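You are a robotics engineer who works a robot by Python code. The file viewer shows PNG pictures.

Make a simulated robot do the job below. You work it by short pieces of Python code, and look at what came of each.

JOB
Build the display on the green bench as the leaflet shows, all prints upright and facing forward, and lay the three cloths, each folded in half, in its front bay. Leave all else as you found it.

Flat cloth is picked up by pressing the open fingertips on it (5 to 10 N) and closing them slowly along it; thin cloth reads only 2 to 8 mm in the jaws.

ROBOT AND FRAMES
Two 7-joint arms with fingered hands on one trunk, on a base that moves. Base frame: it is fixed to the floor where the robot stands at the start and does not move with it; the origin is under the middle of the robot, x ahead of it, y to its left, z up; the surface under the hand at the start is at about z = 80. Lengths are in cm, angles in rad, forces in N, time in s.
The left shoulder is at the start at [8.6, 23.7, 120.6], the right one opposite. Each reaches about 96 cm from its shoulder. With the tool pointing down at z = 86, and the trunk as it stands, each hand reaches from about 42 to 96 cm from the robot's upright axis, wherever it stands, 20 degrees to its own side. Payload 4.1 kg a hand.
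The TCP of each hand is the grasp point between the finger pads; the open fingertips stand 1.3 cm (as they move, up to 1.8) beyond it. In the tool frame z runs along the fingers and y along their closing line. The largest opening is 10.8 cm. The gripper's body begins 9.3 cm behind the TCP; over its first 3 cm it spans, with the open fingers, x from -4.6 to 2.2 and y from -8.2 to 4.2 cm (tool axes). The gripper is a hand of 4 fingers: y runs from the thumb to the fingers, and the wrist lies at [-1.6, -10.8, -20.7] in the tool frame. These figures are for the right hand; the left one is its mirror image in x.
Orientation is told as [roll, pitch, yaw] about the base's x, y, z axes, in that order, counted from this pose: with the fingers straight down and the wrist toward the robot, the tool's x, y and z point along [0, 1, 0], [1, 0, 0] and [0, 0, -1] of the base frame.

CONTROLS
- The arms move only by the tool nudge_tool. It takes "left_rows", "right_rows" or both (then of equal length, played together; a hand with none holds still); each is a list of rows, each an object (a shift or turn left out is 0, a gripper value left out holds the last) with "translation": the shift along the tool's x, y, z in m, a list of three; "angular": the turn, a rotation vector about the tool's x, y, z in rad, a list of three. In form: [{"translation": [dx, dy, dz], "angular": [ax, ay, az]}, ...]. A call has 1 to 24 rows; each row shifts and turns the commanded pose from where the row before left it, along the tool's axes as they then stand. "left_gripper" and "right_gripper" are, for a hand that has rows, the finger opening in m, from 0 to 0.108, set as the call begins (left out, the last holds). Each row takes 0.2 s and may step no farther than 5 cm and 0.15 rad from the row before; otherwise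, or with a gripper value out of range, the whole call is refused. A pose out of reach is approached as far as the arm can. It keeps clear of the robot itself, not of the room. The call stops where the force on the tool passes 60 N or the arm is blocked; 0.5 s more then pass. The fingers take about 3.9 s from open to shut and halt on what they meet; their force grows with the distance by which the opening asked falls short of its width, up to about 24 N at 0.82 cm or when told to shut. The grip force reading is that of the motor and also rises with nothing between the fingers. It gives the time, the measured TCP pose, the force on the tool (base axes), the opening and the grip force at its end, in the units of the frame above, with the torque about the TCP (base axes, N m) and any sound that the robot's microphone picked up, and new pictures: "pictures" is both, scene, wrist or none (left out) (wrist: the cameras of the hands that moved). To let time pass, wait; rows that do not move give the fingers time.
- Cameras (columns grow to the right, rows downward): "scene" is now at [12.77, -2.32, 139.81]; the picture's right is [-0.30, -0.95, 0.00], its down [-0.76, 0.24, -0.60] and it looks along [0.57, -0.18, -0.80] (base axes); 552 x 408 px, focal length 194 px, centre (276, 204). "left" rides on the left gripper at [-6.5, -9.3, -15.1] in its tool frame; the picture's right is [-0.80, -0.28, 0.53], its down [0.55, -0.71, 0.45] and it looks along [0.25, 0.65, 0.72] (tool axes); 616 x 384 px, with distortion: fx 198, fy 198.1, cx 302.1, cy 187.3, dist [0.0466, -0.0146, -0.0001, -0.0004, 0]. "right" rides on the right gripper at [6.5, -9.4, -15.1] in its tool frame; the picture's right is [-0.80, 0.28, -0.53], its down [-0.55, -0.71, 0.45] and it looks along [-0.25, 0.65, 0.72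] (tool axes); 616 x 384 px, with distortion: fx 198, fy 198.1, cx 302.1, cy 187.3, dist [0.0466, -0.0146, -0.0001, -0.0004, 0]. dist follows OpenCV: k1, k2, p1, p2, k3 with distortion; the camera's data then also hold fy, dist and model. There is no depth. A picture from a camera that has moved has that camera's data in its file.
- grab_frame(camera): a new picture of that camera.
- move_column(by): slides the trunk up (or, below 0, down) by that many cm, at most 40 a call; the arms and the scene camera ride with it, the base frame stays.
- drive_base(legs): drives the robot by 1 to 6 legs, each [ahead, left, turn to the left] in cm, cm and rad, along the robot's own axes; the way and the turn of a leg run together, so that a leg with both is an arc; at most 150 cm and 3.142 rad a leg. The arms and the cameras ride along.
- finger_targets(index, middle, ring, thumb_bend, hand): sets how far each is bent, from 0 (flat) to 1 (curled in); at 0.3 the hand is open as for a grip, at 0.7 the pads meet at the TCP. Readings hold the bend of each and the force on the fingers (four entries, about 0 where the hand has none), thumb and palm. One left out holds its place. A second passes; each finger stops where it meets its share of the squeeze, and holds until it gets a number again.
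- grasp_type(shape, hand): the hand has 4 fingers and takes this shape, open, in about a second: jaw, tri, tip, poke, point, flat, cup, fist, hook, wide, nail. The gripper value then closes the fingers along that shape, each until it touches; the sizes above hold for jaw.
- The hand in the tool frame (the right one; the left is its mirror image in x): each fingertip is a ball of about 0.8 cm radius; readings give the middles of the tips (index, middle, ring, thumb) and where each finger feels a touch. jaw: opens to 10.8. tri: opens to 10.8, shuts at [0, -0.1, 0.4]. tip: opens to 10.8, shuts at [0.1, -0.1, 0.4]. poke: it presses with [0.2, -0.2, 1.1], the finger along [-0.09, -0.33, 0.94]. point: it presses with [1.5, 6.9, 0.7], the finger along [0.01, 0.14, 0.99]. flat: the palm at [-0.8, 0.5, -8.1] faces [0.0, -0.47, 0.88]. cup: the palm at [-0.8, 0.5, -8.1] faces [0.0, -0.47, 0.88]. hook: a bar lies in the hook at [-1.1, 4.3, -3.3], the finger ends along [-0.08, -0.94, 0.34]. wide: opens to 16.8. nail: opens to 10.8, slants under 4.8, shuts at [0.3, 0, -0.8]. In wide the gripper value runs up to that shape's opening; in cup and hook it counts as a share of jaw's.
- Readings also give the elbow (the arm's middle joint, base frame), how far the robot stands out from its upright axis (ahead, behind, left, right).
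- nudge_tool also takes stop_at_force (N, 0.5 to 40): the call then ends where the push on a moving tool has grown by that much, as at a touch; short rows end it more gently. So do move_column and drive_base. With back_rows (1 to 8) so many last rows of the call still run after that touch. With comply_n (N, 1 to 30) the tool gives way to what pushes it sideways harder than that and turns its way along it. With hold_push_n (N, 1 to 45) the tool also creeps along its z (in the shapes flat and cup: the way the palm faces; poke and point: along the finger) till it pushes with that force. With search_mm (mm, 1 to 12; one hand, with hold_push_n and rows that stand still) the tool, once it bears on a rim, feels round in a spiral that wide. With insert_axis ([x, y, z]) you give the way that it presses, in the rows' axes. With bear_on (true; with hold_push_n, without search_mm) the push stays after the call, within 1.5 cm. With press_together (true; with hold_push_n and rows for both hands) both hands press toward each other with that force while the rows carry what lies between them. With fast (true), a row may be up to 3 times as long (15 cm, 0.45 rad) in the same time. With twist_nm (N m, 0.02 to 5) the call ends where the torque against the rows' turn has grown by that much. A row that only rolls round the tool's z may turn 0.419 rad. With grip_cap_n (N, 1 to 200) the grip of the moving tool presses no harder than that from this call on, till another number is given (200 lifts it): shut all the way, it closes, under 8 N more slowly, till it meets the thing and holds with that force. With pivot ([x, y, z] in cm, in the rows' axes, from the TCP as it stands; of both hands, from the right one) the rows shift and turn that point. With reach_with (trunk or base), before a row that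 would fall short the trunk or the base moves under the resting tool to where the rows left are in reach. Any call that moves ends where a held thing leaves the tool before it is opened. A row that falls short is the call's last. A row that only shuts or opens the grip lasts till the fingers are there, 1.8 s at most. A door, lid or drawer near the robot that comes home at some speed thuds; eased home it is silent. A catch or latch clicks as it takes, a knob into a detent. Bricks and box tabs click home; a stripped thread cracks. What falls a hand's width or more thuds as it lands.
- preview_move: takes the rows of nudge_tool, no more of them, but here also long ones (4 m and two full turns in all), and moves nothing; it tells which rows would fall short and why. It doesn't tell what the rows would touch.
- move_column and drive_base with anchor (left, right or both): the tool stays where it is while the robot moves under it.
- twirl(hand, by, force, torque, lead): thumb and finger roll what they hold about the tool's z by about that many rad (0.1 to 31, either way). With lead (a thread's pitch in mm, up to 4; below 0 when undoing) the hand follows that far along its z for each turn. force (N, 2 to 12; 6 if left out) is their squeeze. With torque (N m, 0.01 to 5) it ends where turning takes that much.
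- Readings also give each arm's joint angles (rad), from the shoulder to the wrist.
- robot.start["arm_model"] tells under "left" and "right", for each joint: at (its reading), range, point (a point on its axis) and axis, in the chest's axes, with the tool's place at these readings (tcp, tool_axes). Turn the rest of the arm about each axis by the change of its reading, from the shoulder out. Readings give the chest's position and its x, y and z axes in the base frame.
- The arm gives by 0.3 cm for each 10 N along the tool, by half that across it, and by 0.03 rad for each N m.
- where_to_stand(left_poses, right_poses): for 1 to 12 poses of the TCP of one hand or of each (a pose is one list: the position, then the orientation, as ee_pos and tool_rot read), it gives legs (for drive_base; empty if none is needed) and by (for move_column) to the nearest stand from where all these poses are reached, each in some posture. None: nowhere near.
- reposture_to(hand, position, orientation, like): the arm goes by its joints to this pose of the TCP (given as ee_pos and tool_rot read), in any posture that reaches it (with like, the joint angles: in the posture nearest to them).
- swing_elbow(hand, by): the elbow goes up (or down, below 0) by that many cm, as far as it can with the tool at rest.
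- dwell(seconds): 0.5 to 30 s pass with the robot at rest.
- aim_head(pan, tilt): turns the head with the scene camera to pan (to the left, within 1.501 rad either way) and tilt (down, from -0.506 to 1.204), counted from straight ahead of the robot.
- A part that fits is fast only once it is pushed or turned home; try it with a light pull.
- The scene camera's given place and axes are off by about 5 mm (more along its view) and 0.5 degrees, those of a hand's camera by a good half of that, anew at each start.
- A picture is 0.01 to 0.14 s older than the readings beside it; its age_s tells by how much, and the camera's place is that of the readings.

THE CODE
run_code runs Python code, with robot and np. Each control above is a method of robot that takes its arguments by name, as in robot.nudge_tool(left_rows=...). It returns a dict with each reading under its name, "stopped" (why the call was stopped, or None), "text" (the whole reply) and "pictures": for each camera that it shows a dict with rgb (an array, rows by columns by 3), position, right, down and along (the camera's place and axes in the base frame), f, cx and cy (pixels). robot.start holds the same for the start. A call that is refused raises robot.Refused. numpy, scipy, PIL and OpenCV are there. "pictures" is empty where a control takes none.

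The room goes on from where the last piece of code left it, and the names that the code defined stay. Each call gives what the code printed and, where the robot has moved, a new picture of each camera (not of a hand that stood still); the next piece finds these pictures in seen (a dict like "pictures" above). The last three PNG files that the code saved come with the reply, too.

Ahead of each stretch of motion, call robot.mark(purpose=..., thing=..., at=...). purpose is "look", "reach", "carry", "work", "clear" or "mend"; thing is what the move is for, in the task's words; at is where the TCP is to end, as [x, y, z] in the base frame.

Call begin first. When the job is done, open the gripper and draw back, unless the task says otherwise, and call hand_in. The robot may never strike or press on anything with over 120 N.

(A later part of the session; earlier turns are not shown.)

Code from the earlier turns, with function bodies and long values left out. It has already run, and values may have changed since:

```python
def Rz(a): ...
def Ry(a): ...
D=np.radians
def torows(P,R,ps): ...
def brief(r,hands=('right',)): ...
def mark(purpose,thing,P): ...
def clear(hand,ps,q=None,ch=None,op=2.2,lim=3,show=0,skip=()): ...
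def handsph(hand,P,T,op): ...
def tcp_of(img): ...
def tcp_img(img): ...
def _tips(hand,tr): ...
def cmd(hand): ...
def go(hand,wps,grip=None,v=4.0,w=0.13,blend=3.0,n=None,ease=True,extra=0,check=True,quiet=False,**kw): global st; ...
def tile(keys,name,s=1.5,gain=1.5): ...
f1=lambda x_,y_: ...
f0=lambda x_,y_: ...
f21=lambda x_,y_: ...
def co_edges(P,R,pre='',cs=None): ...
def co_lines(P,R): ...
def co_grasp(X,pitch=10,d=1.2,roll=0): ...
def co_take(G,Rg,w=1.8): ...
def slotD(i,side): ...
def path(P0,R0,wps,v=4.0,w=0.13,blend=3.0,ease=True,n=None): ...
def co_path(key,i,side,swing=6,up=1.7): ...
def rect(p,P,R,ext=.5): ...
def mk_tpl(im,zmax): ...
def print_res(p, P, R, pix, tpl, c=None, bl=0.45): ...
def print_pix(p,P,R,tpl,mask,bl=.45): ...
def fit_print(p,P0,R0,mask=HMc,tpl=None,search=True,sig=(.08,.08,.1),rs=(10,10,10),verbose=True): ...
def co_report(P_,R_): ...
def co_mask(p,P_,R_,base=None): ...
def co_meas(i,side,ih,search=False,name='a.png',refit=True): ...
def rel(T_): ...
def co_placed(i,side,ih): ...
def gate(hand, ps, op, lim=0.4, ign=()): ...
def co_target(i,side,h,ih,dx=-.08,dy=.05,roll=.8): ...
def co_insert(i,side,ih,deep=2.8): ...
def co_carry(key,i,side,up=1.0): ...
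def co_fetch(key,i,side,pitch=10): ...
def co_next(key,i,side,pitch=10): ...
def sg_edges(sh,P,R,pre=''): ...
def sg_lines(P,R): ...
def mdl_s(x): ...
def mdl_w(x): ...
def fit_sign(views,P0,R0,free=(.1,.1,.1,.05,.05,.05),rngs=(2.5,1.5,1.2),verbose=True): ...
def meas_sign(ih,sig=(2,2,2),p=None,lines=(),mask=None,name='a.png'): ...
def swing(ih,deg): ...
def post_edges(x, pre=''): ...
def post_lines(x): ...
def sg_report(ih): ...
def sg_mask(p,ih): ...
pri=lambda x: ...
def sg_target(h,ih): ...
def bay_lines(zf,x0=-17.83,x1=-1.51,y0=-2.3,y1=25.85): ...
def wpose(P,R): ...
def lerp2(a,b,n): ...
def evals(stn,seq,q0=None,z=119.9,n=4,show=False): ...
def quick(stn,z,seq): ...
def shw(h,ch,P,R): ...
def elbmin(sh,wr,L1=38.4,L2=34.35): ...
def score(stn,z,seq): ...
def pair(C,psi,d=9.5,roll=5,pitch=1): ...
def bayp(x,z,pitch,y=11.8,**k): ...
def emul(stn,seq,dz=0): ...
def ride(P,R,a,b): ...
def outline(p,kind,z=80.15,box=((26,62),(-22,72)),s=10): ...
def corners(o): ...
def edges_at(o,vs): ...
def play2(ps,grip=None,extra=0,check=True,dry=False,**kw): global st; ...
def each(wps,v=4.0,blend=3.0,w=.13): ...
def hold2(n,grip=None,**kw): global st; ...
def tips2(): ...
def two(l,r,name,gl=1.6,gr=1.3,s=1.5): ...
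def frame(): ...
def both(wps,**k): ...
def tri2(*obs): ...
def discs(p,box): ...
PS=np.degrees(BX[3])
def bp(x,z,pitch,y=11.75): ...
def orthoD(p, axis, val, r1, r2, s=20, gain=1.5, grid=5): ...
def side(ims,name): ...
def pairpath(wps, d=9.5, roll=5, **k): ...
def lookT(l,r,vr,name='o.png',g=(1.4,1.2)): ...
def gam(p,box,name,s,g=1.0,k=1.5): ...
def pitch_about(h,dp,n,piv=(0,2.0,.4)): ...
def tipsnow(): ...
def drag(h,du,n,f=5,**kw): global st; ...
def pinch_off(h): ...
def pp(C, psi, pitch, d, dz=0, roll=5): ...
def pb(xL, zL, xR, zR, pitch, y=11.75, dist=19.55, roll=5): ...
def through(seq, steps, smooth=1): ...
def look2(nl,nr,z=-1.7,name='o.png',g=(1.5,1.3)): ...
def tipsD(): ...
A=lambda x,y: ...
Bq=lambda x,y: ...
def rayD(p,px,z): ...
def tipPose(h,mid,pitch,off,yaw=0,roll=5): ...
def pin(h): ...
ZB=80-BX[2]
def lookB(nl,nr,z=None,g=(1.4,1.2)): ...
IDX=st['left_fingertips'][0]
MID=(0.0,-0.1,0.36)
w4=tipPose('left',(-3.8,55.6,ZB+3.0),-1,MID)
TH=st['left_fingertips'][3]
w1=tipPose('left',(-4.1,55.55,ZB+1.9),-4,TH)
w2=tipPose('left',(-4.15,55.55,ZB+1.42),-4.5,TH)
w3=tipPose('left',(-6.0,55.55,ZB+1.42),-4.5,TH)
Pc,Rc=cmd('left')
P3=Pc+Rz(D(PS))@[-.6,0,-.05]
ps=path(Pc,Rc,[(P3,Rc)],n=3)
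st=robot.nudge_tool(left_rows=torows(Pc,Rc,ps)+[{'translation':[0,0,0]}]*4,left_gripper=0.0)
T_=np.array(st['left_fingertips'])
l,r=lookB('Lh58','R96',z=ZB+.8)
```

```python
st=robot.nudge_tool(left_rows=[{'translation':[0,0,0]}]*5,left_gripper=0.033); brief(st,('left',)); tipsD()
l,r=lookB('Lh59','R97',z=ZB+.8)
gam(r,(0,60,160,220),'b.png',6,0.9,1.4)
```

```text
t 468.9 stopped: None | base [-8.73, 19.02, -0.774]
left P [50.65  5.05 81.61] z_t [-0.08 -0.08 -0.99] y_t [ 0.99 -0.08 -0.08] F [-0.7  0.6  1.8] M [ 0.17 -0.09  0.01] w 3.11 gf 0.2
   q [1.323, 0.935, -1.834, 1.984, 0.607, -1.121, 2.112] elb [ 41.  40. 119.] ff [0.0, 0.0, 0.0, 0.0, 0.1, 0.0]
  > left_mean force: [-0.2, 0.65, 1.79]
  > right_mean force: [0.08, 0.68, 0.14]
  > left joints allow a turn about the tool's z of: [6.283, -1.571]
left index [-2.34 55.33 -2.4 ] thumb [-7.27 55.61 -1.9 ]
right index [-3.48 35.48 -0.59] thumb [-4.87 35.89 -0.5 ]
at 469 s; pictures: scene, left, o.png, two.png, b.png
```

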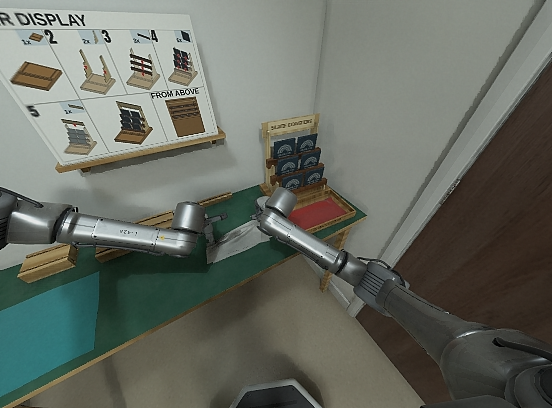

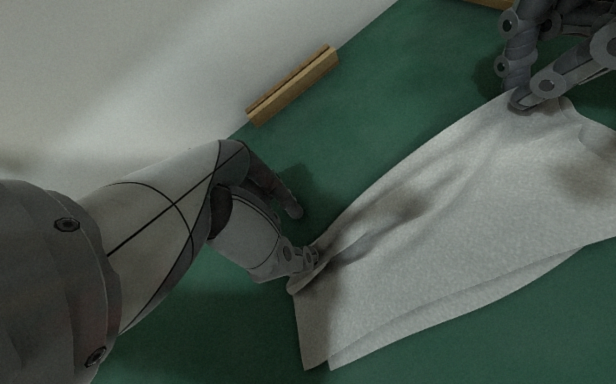

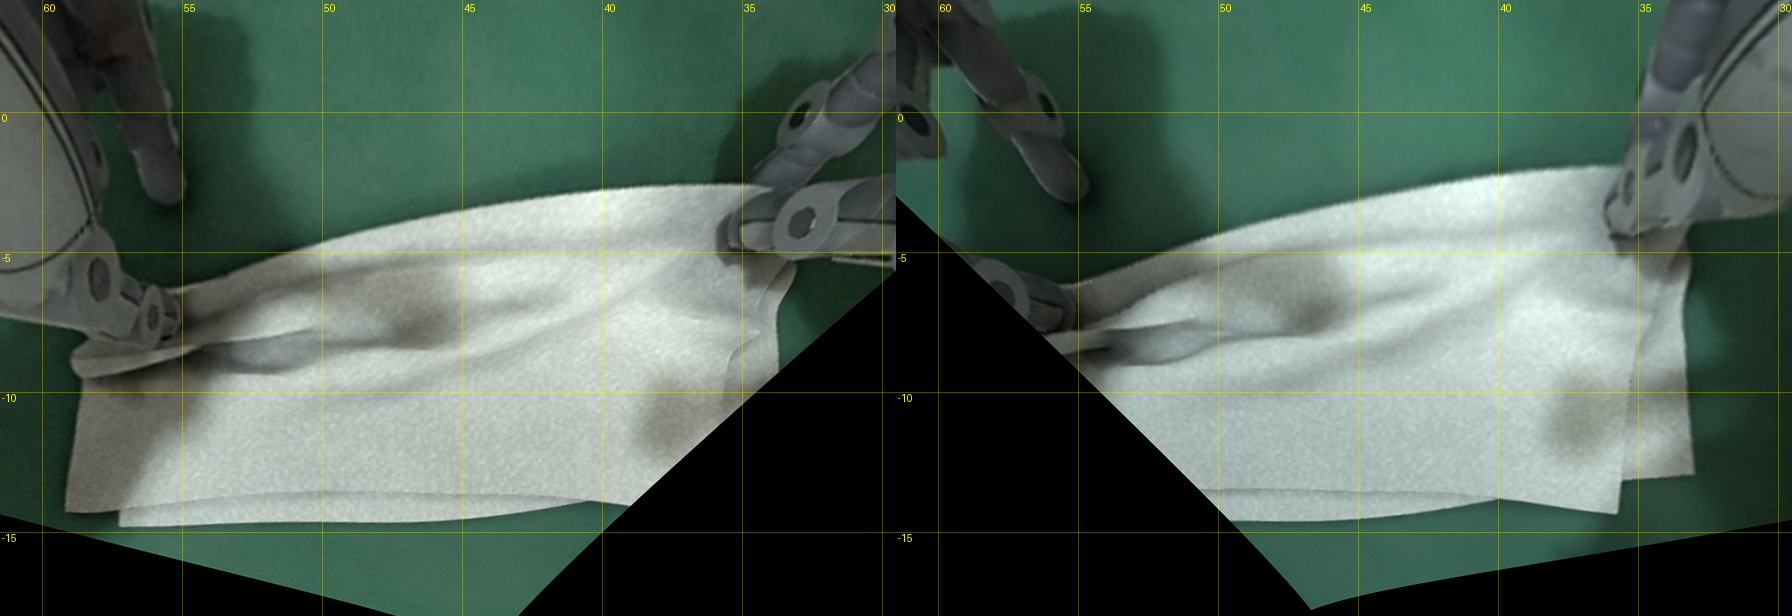

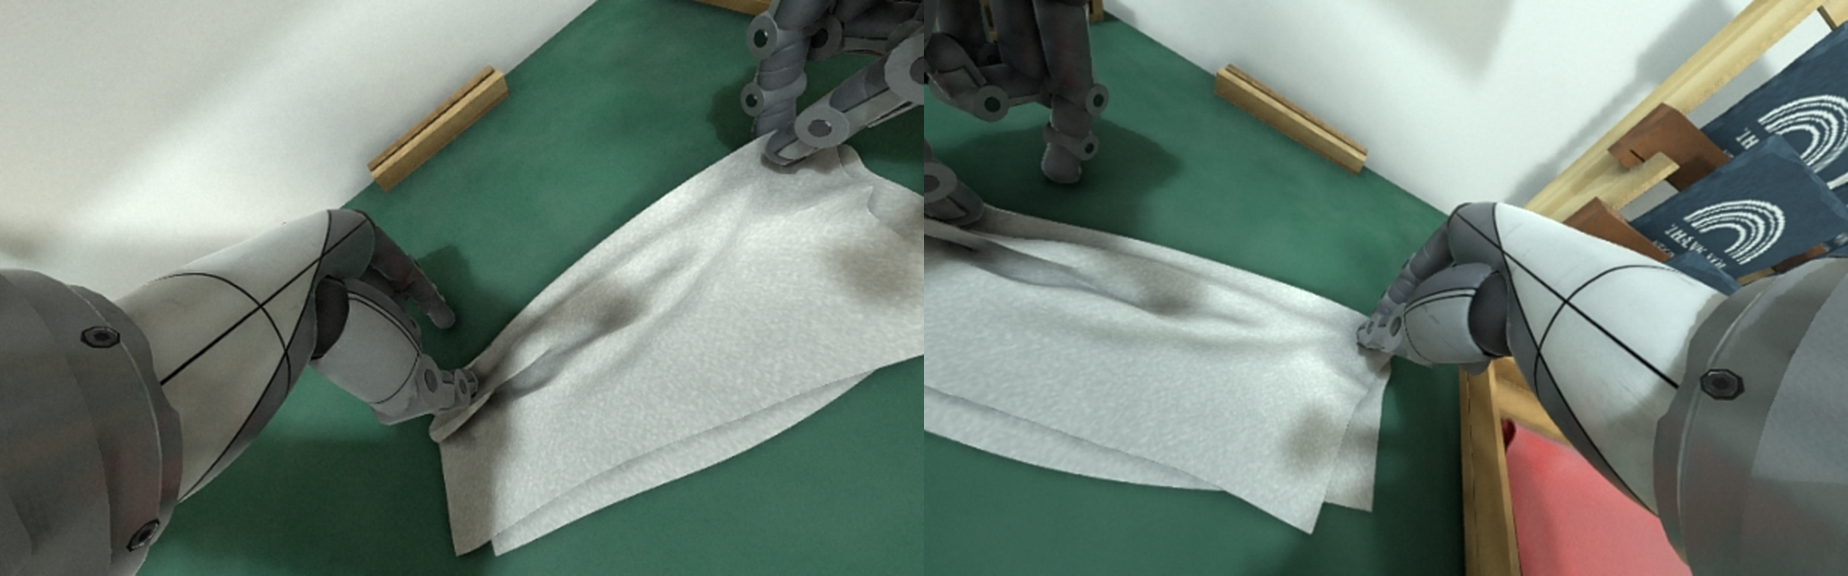

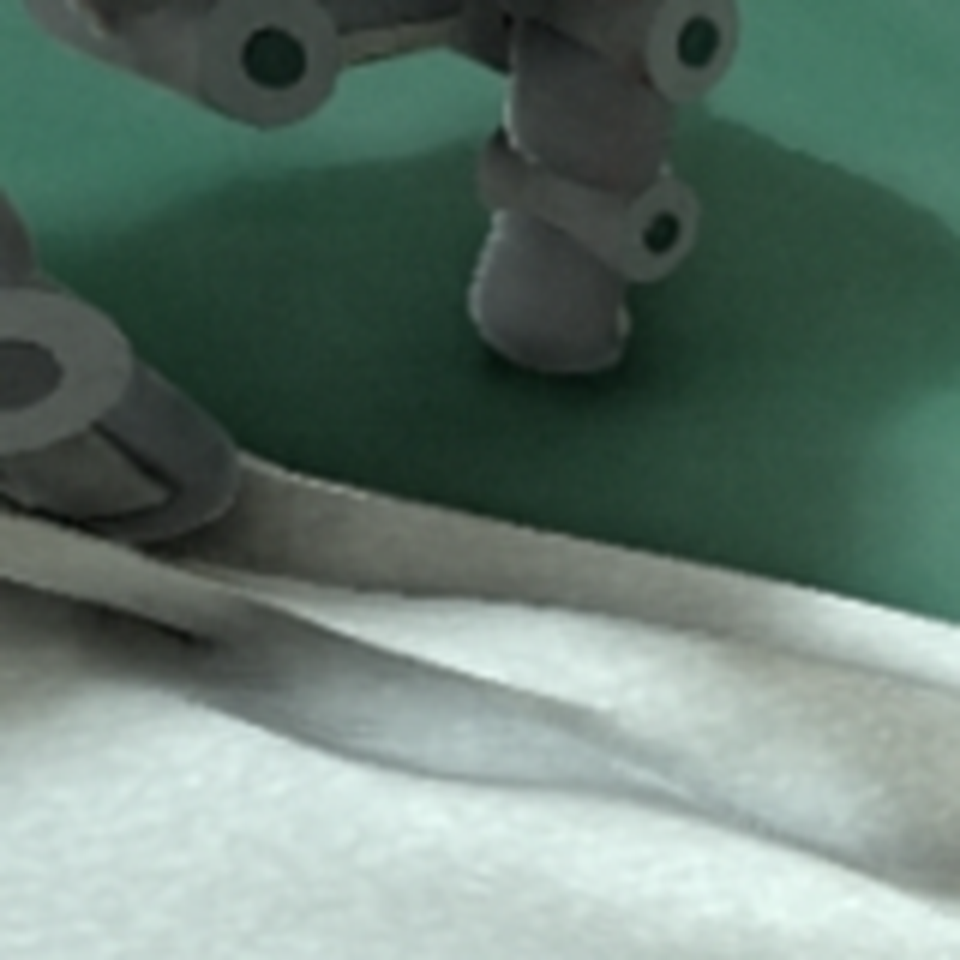

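```python
Pc,Rc=cmd('left'); P3=Pc+Rz(D(PS))@[3.2,0,0.05]
ps=path(Pc,Rc,[(P3,Rc)],n=6)
st=robot.nudge_tool(left_rows=torows(Pc,Rc,ps)); brief(st,('left',)); tipsD()
l,r=lookB('Lh60','R98',z=ZB+.8)
gam(r,(0,60,160,220),'b.png',6,0.9,1.4)
```

```text
t 470.6 stopped: None | base [-8.73, 19.02, -0.774]
left P [53.83  4.85 81.68] z_t [-0.08 -0.08 -0.99] y_t [ 0.99 -0.08 -0.08] F [0.1 1.  0.2] M [-0.27 -0.05 -0.19] w 3.07 gf 0.0
   q [1.347, 0.925, -1.845, 1.892, 0.654, -1.047, 2.058] elb [ 41.  39. 119.] ff [0.0, 0.0, 0.1, 0.1, 0.0, 0.0]
  > left joints allow a turn about the tool's z of: [3.142, -1.745]
left index [ 0.85 55.37 -2.33] thumb [-4.03 55.64 -1.8 ]
right index [-3.49 35.49 -0.57] thumb [-4.87 35.9  -0.48]
at 471 s; pictures: scene, left, o.png, two.png, b.png
```

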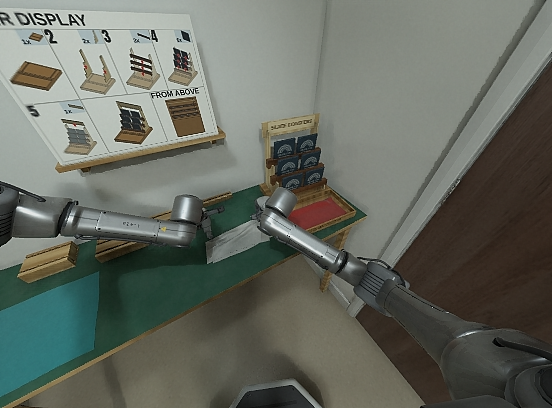

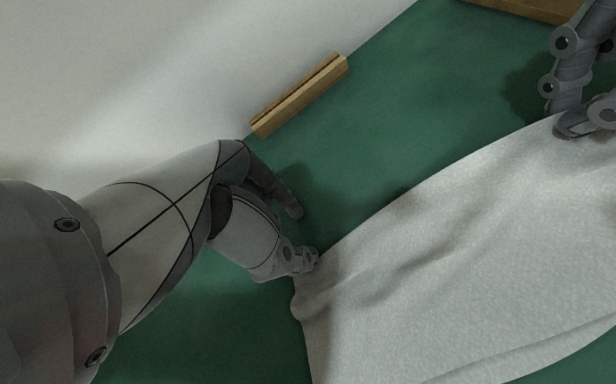

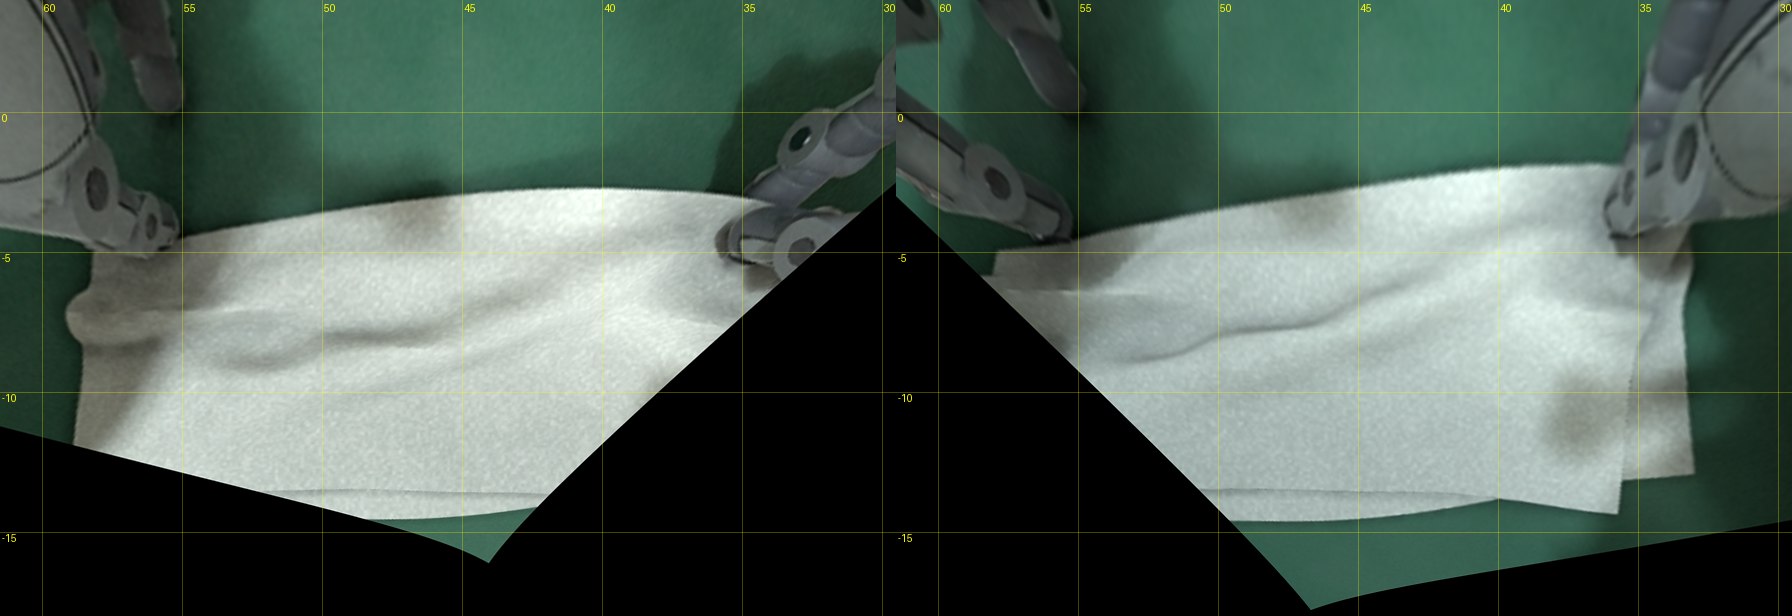

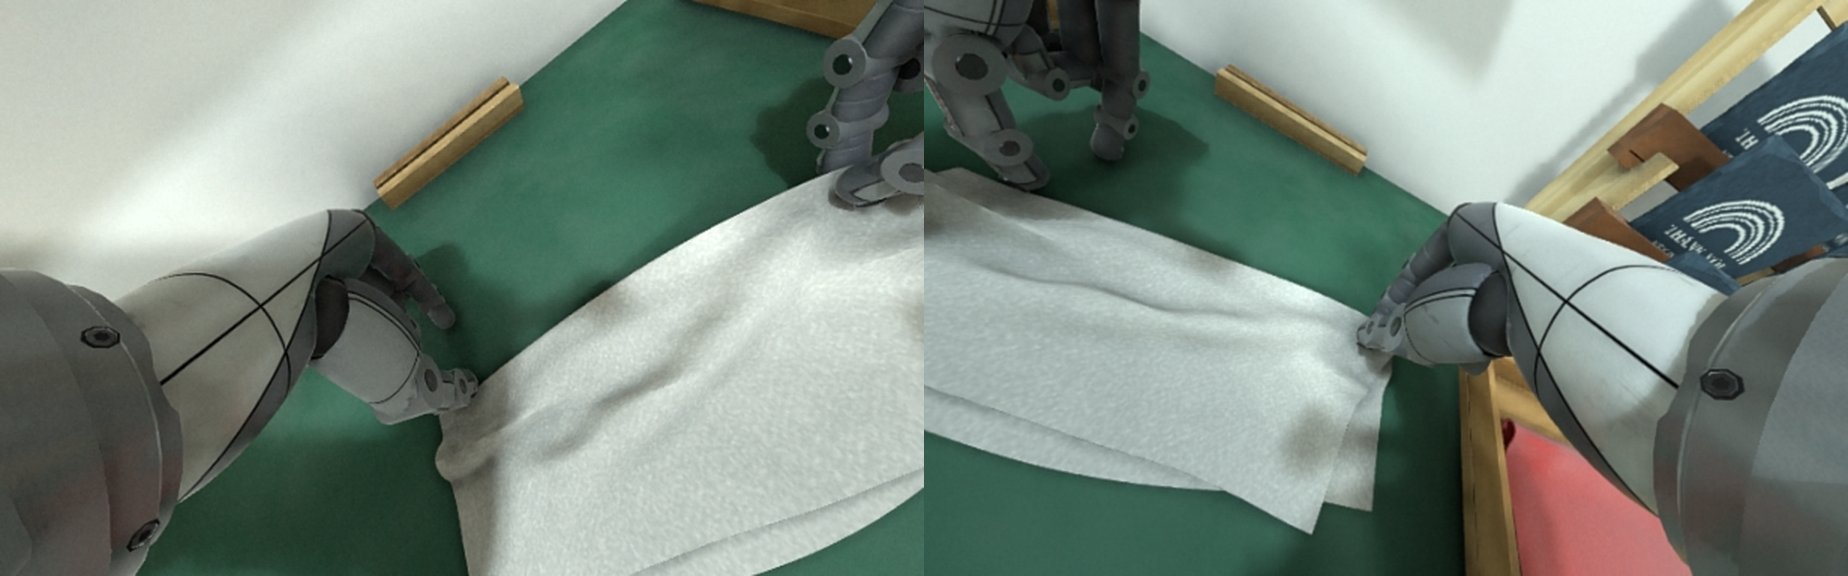

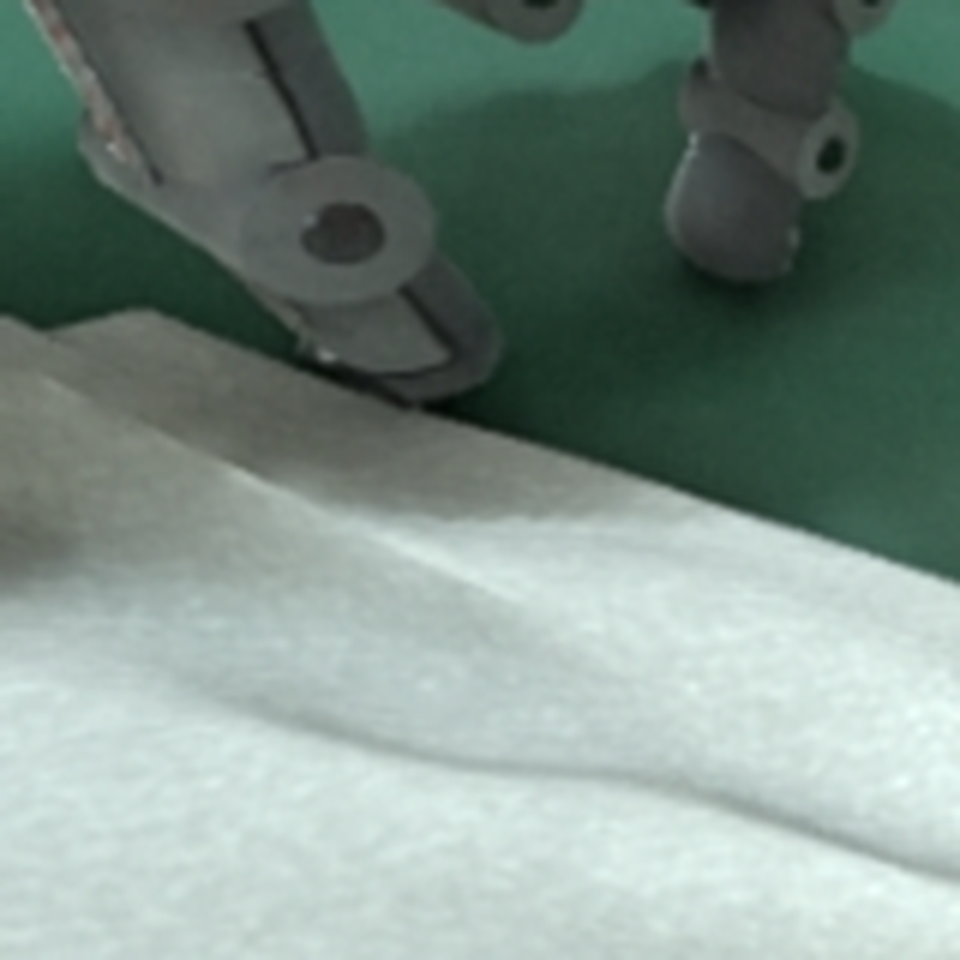

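```python
TH=st['left_fingertips'][3]; Pc,Rc=cmd('left'); print(st['left_fingertips'])
w1=tipPose('left',(-4.3,55.7,ZB+2.4),-3,TH); w2=tipPose('left',(-5.75,55.7,ZB+2.3),-1,TH); w3=tipPose('left',(-5.75,55.7,ZB+1.1),-1,TH); w4=tipPose('left',(-3.3,55.7,ZB+1.1),-1,TH)
ps=path(Pc,Rc,[w1,w2,w3],n=6,blend=.5)+path(*w3,[w4],n=5)
st=robot.nudge_tool(left_rows=torows(Pc,Rc,ps)); brief(st,('left',)); tipsD()
l,r=lookB('Lh61','R99',z=ZB+.8)
gam(r,(0,60,160,220),'b.png',6,0.9,1.4)
```

```text
[[-0.06, 2.46, 0.47], [0.91, -0.4, -5.08], [2.65, -0.71, -5.98], [0.19, -2.45, 0.29]]
t 473.3 stopped: None | base [-8.73, 19.02, -0.774]
left P [54.5   4.82 81.36] z_t [-0.03 -0.09 -1.  ] y_t [ 1.   -0.08 -0.02] F [-0.3 -0.   2.1] M [ 0.09  0.04 -0.04] w 3.11 gf 0.0
   q [1.311, 0.915, -1.843, 1.876, 0.559, -1.066, 2.096] elb [ 41.  39. 118.] ff [0.3, 0.0, 0.0, 0.1, 0.1, 0.1]
  > left joints allow a turn about the tool's z of: [6.283, -1.571]
left index [ 1.56 55.4  -2.51] thumb [-3.46 55.7  -2.24]
right index [-3.48 35.49 -0.61] thumb [-4.86 35.9  -0.52]
at 473 s; pictures: scene, left, o.png, two.png, b.png
```

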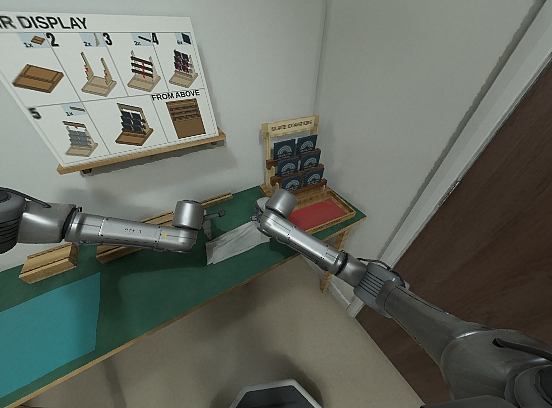

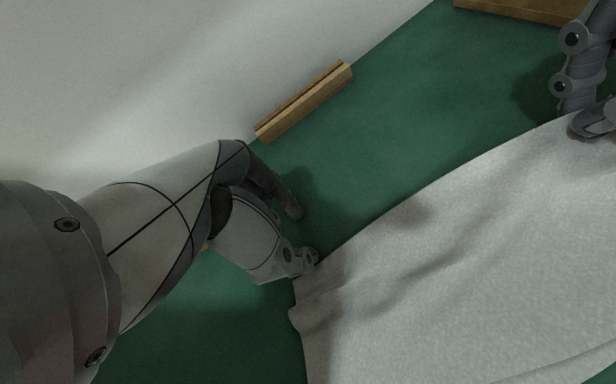

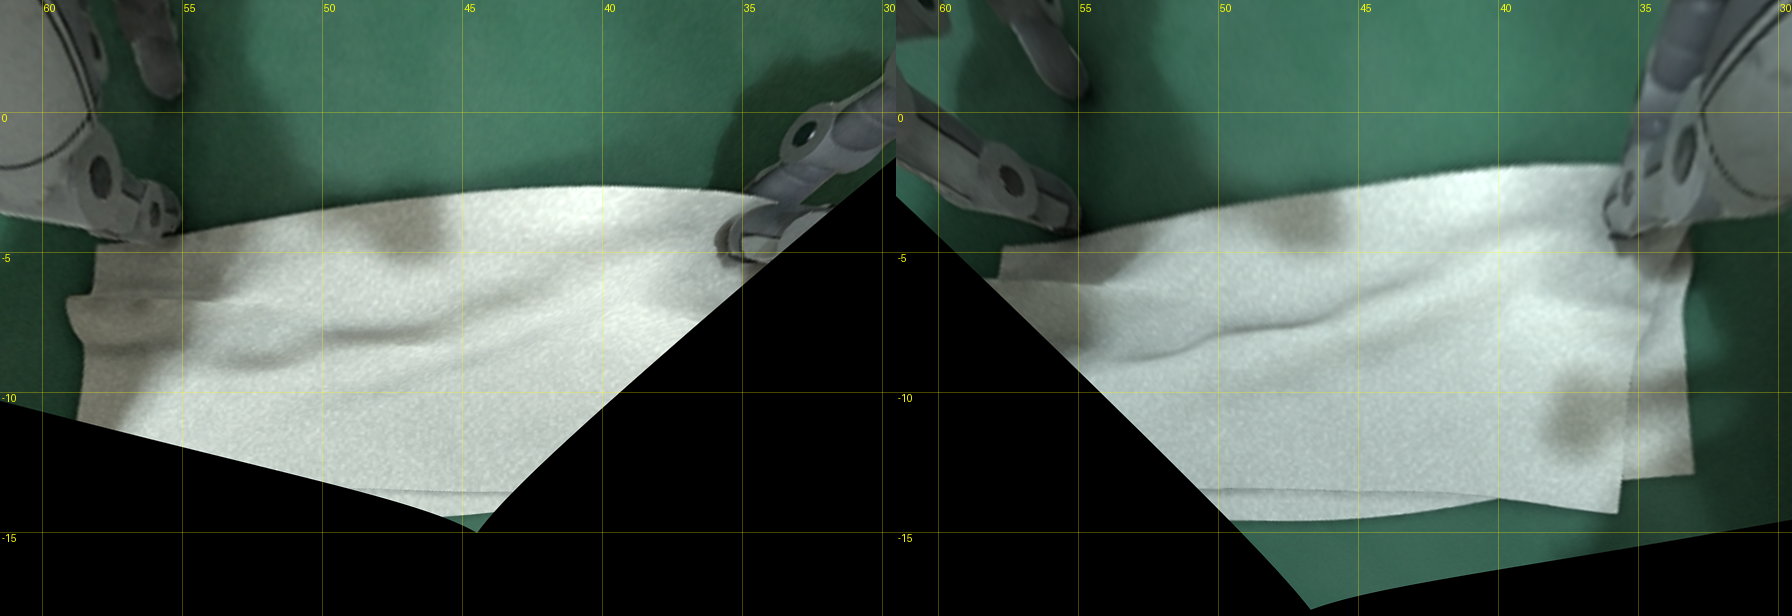

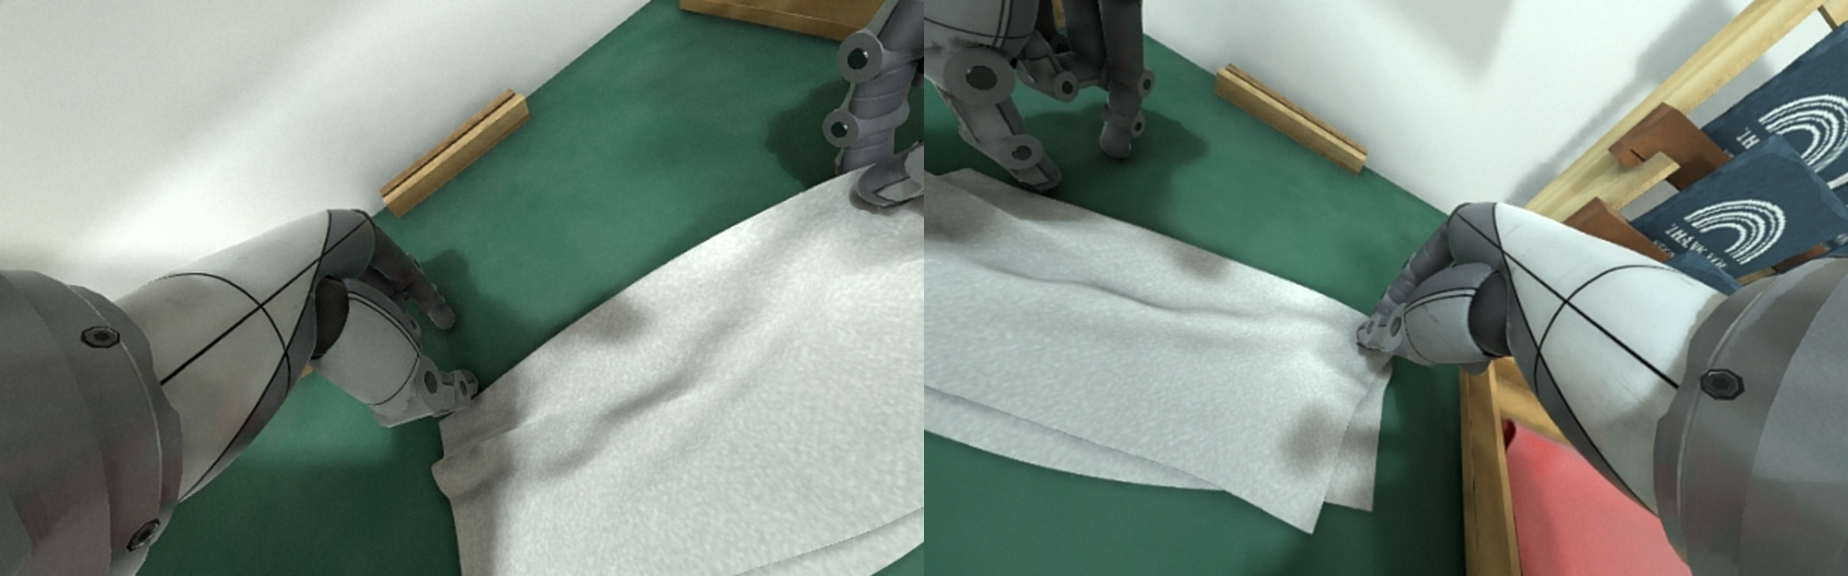

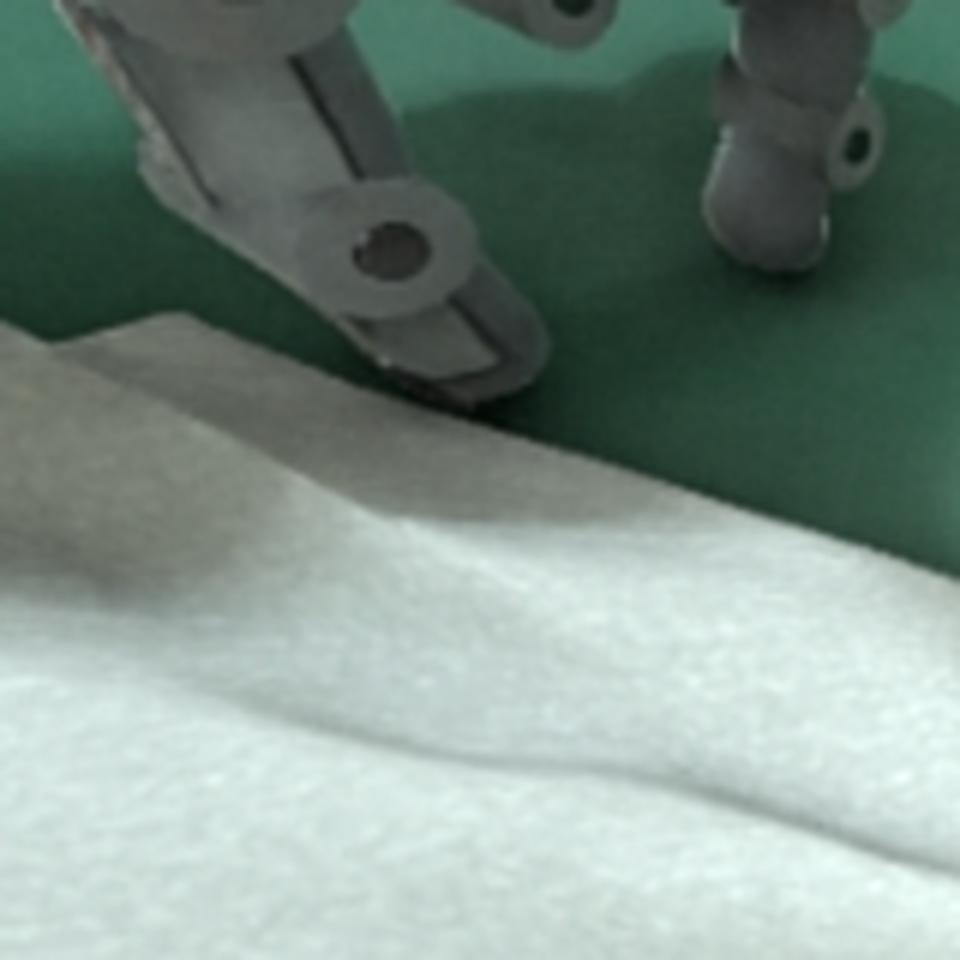

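```python
IDX=st['left_fingertips'][0]; Pc,Rc=cmd('left')
w1=tipPose('left',(1.0,55.3,ZB+2.9),-4,IDX); w2=tipPose('left',(-5.1,55.0,ZB+3.0),-10,IDX); w3=tipPose('left',(-5.25,55.0,ZB+0.97),-10,IDX); w4=tipPose('left',(-2.7,55.0,ZB+0.97),-10,IDX)
ps=path(Pc,Rc,[w1,w2,w3],n=10,blend=1.0)+path(*w3,[w4],n=5)
clear('left',ps,op=3.2,lim=1)
st=robot.nudge_tool(left_rows=torows(Pc,Rc,ps)); brief(st,('left',)); tipsD()
l,r=lookB('Lh62','R100',z=ZB+.6)
gam(r,(0,60,160,220),'b.png',6,0.9,1.4)
```

```text
rows 15 ikerr 0.0 [(('tip', 'table'), (0.2, 14)), (('ttip', 'table'), (0.7, 0))]
t 476.8 stopped: None | base [-8.73, 19.02, -0.774]
left P [50.37  4.72 81.87] z_t [-0.18 -0.07 -0.98] y_t [ 0.98 -0.07 -0.17] F [ 0.   1.3 -0.7] M [-0.33 -0.02 -0.13] w 3.07 gf 0.0
   q [1.351, 0.934, -1.82, 1.958, 0.759, -1.063, 2.037] elb [ 41.  39. 120.] ff [0.0, 0.0, 0.0, 0.1, 0.0, 0.0]
  > left joints allow a turn about the tool's z of: [6.283, -2.269]
left index [-2.67 54.98 -2.38] thumb [-7.52 55.27 -1.41]
right index [-3.47 35.48 -0.59] thumb [-4.86 35.89 -0.5 ]
at 477 s; pictures: scene, left, o.png, two.png, b.png
```

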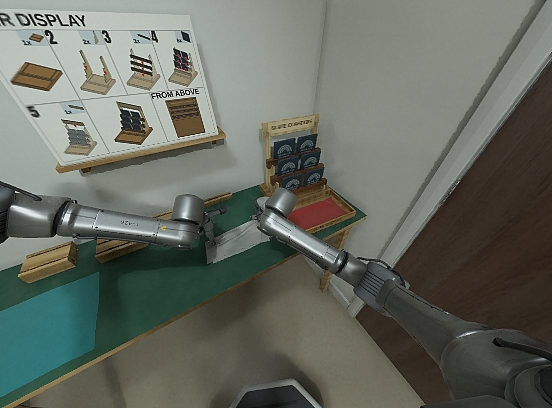

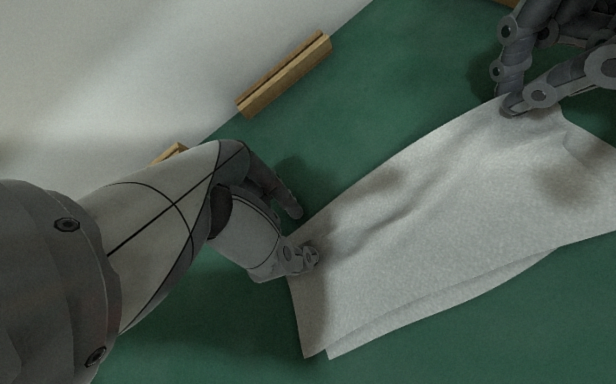

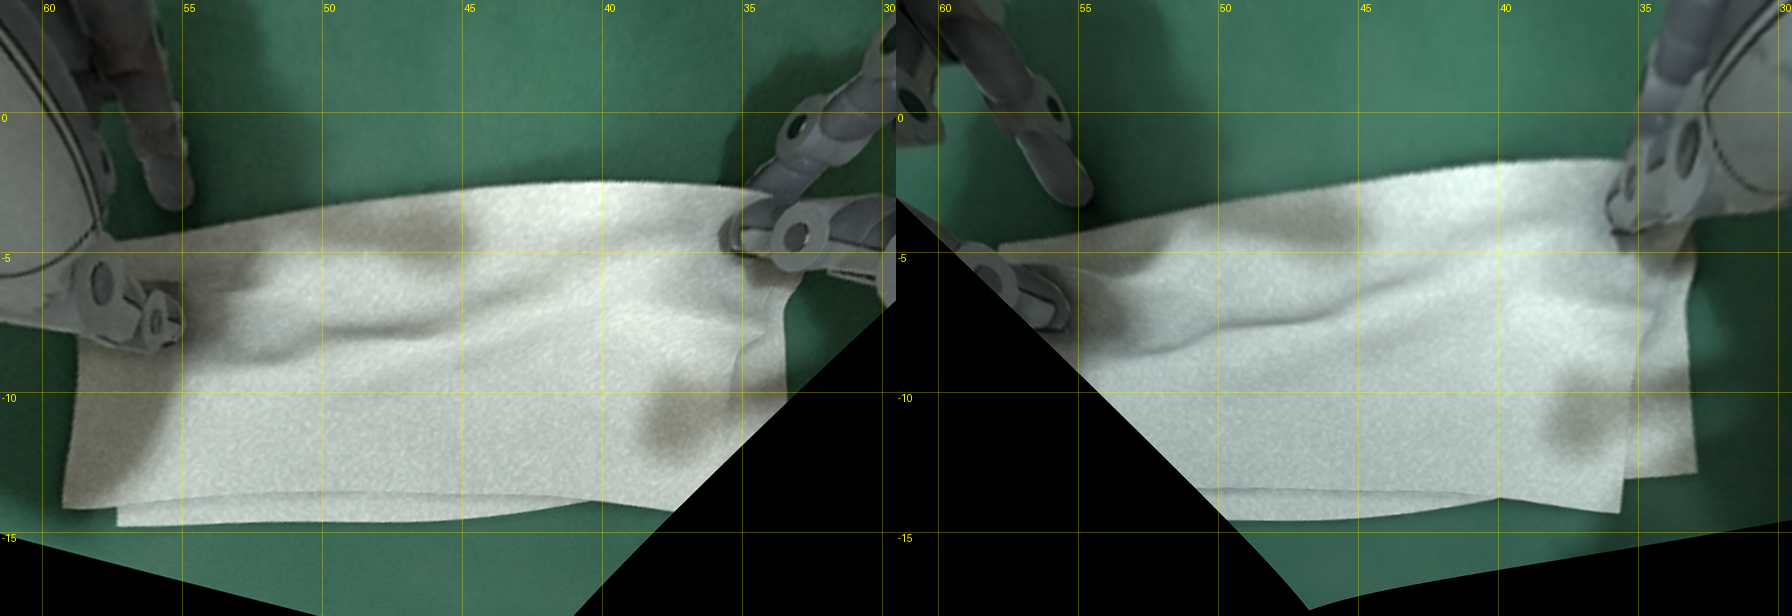

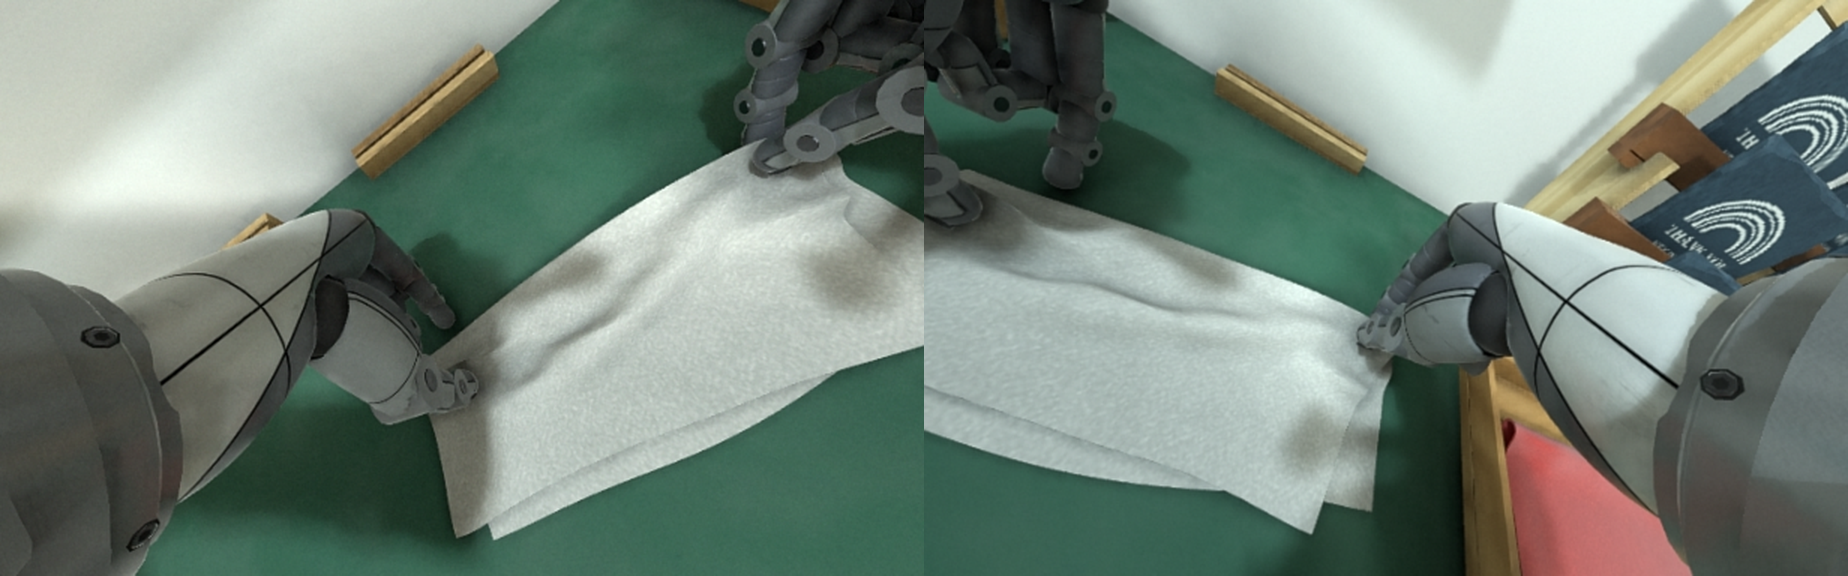

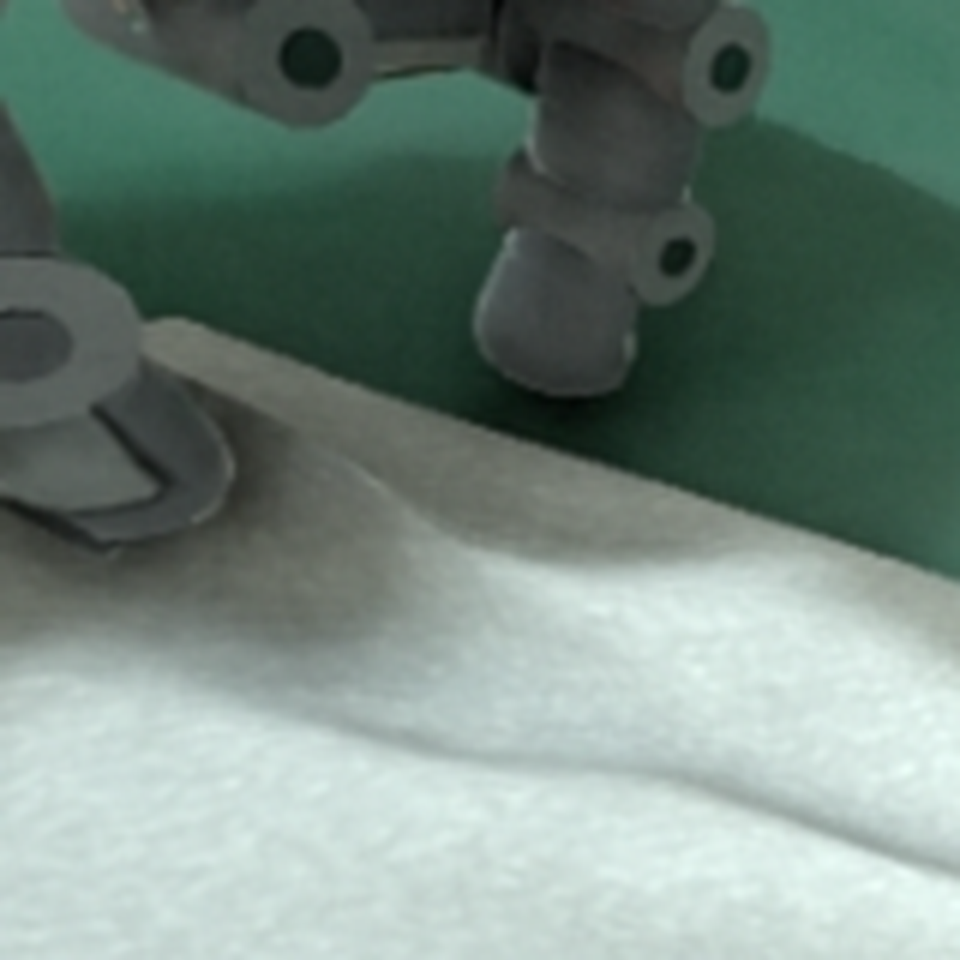

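```python
IDX=st['left_fingertips'][0]; Pc,Rc=cmd('left')
w1=tipPose('left',(-3.0,55.3,ZB+3.4),-9,IDX); w2=tipPose('left',(-12.6,58.2,ZB+3.0),-7,IDX); w3=tipPose('left',(-12.9,58.3,ZB+0.78),-7,IDX)
ps=path(Pc,Rc,[w1,w2,w3],n=11,blend=1.2)
mark('mend','white cloth',w3[0])
st=robot.nudge_tool(left_rows=torows(Pc,Rc,ps)); brief(st,('left',)); tipsD()
l,r=lookB('Lh63','R101',z=ZB+.4)
gam(l,(230,110,400,290),'a.png',6,0.9,1.5)
```

```text
t 479.5 stopped: None | base [-8.73, 19.02, -0.774]
left P [40.39  8.72 81.7 ] z_t [-0.13 -0.08 -0.99] y_t [ 0.99 -0.07 -0.13] F [-1.2  1.7  2.6] M [ 0.06 -0.33 -0.12] w 3.07 gf 0.0
   q [1.281, 1.0, -1.885, 2.285, 0.504, -1.283, 2.278] elb [ 40.  42. 118.] ff [0.0, 0.0, 0.0, 0.0, 0.0, 0.0]
  > left joints allow a turn about the tool's z of: [6.283, -1.047]
left index [-12.88  58.22  -2.43] thumb [-17.78  58.49  -1.7 ]
right index [-3.49 35.49 -0.57] thumb [-4.87 35.9  -0.48]
at 480 s; pictures: scene, left, o.png, two.png, a.png
```

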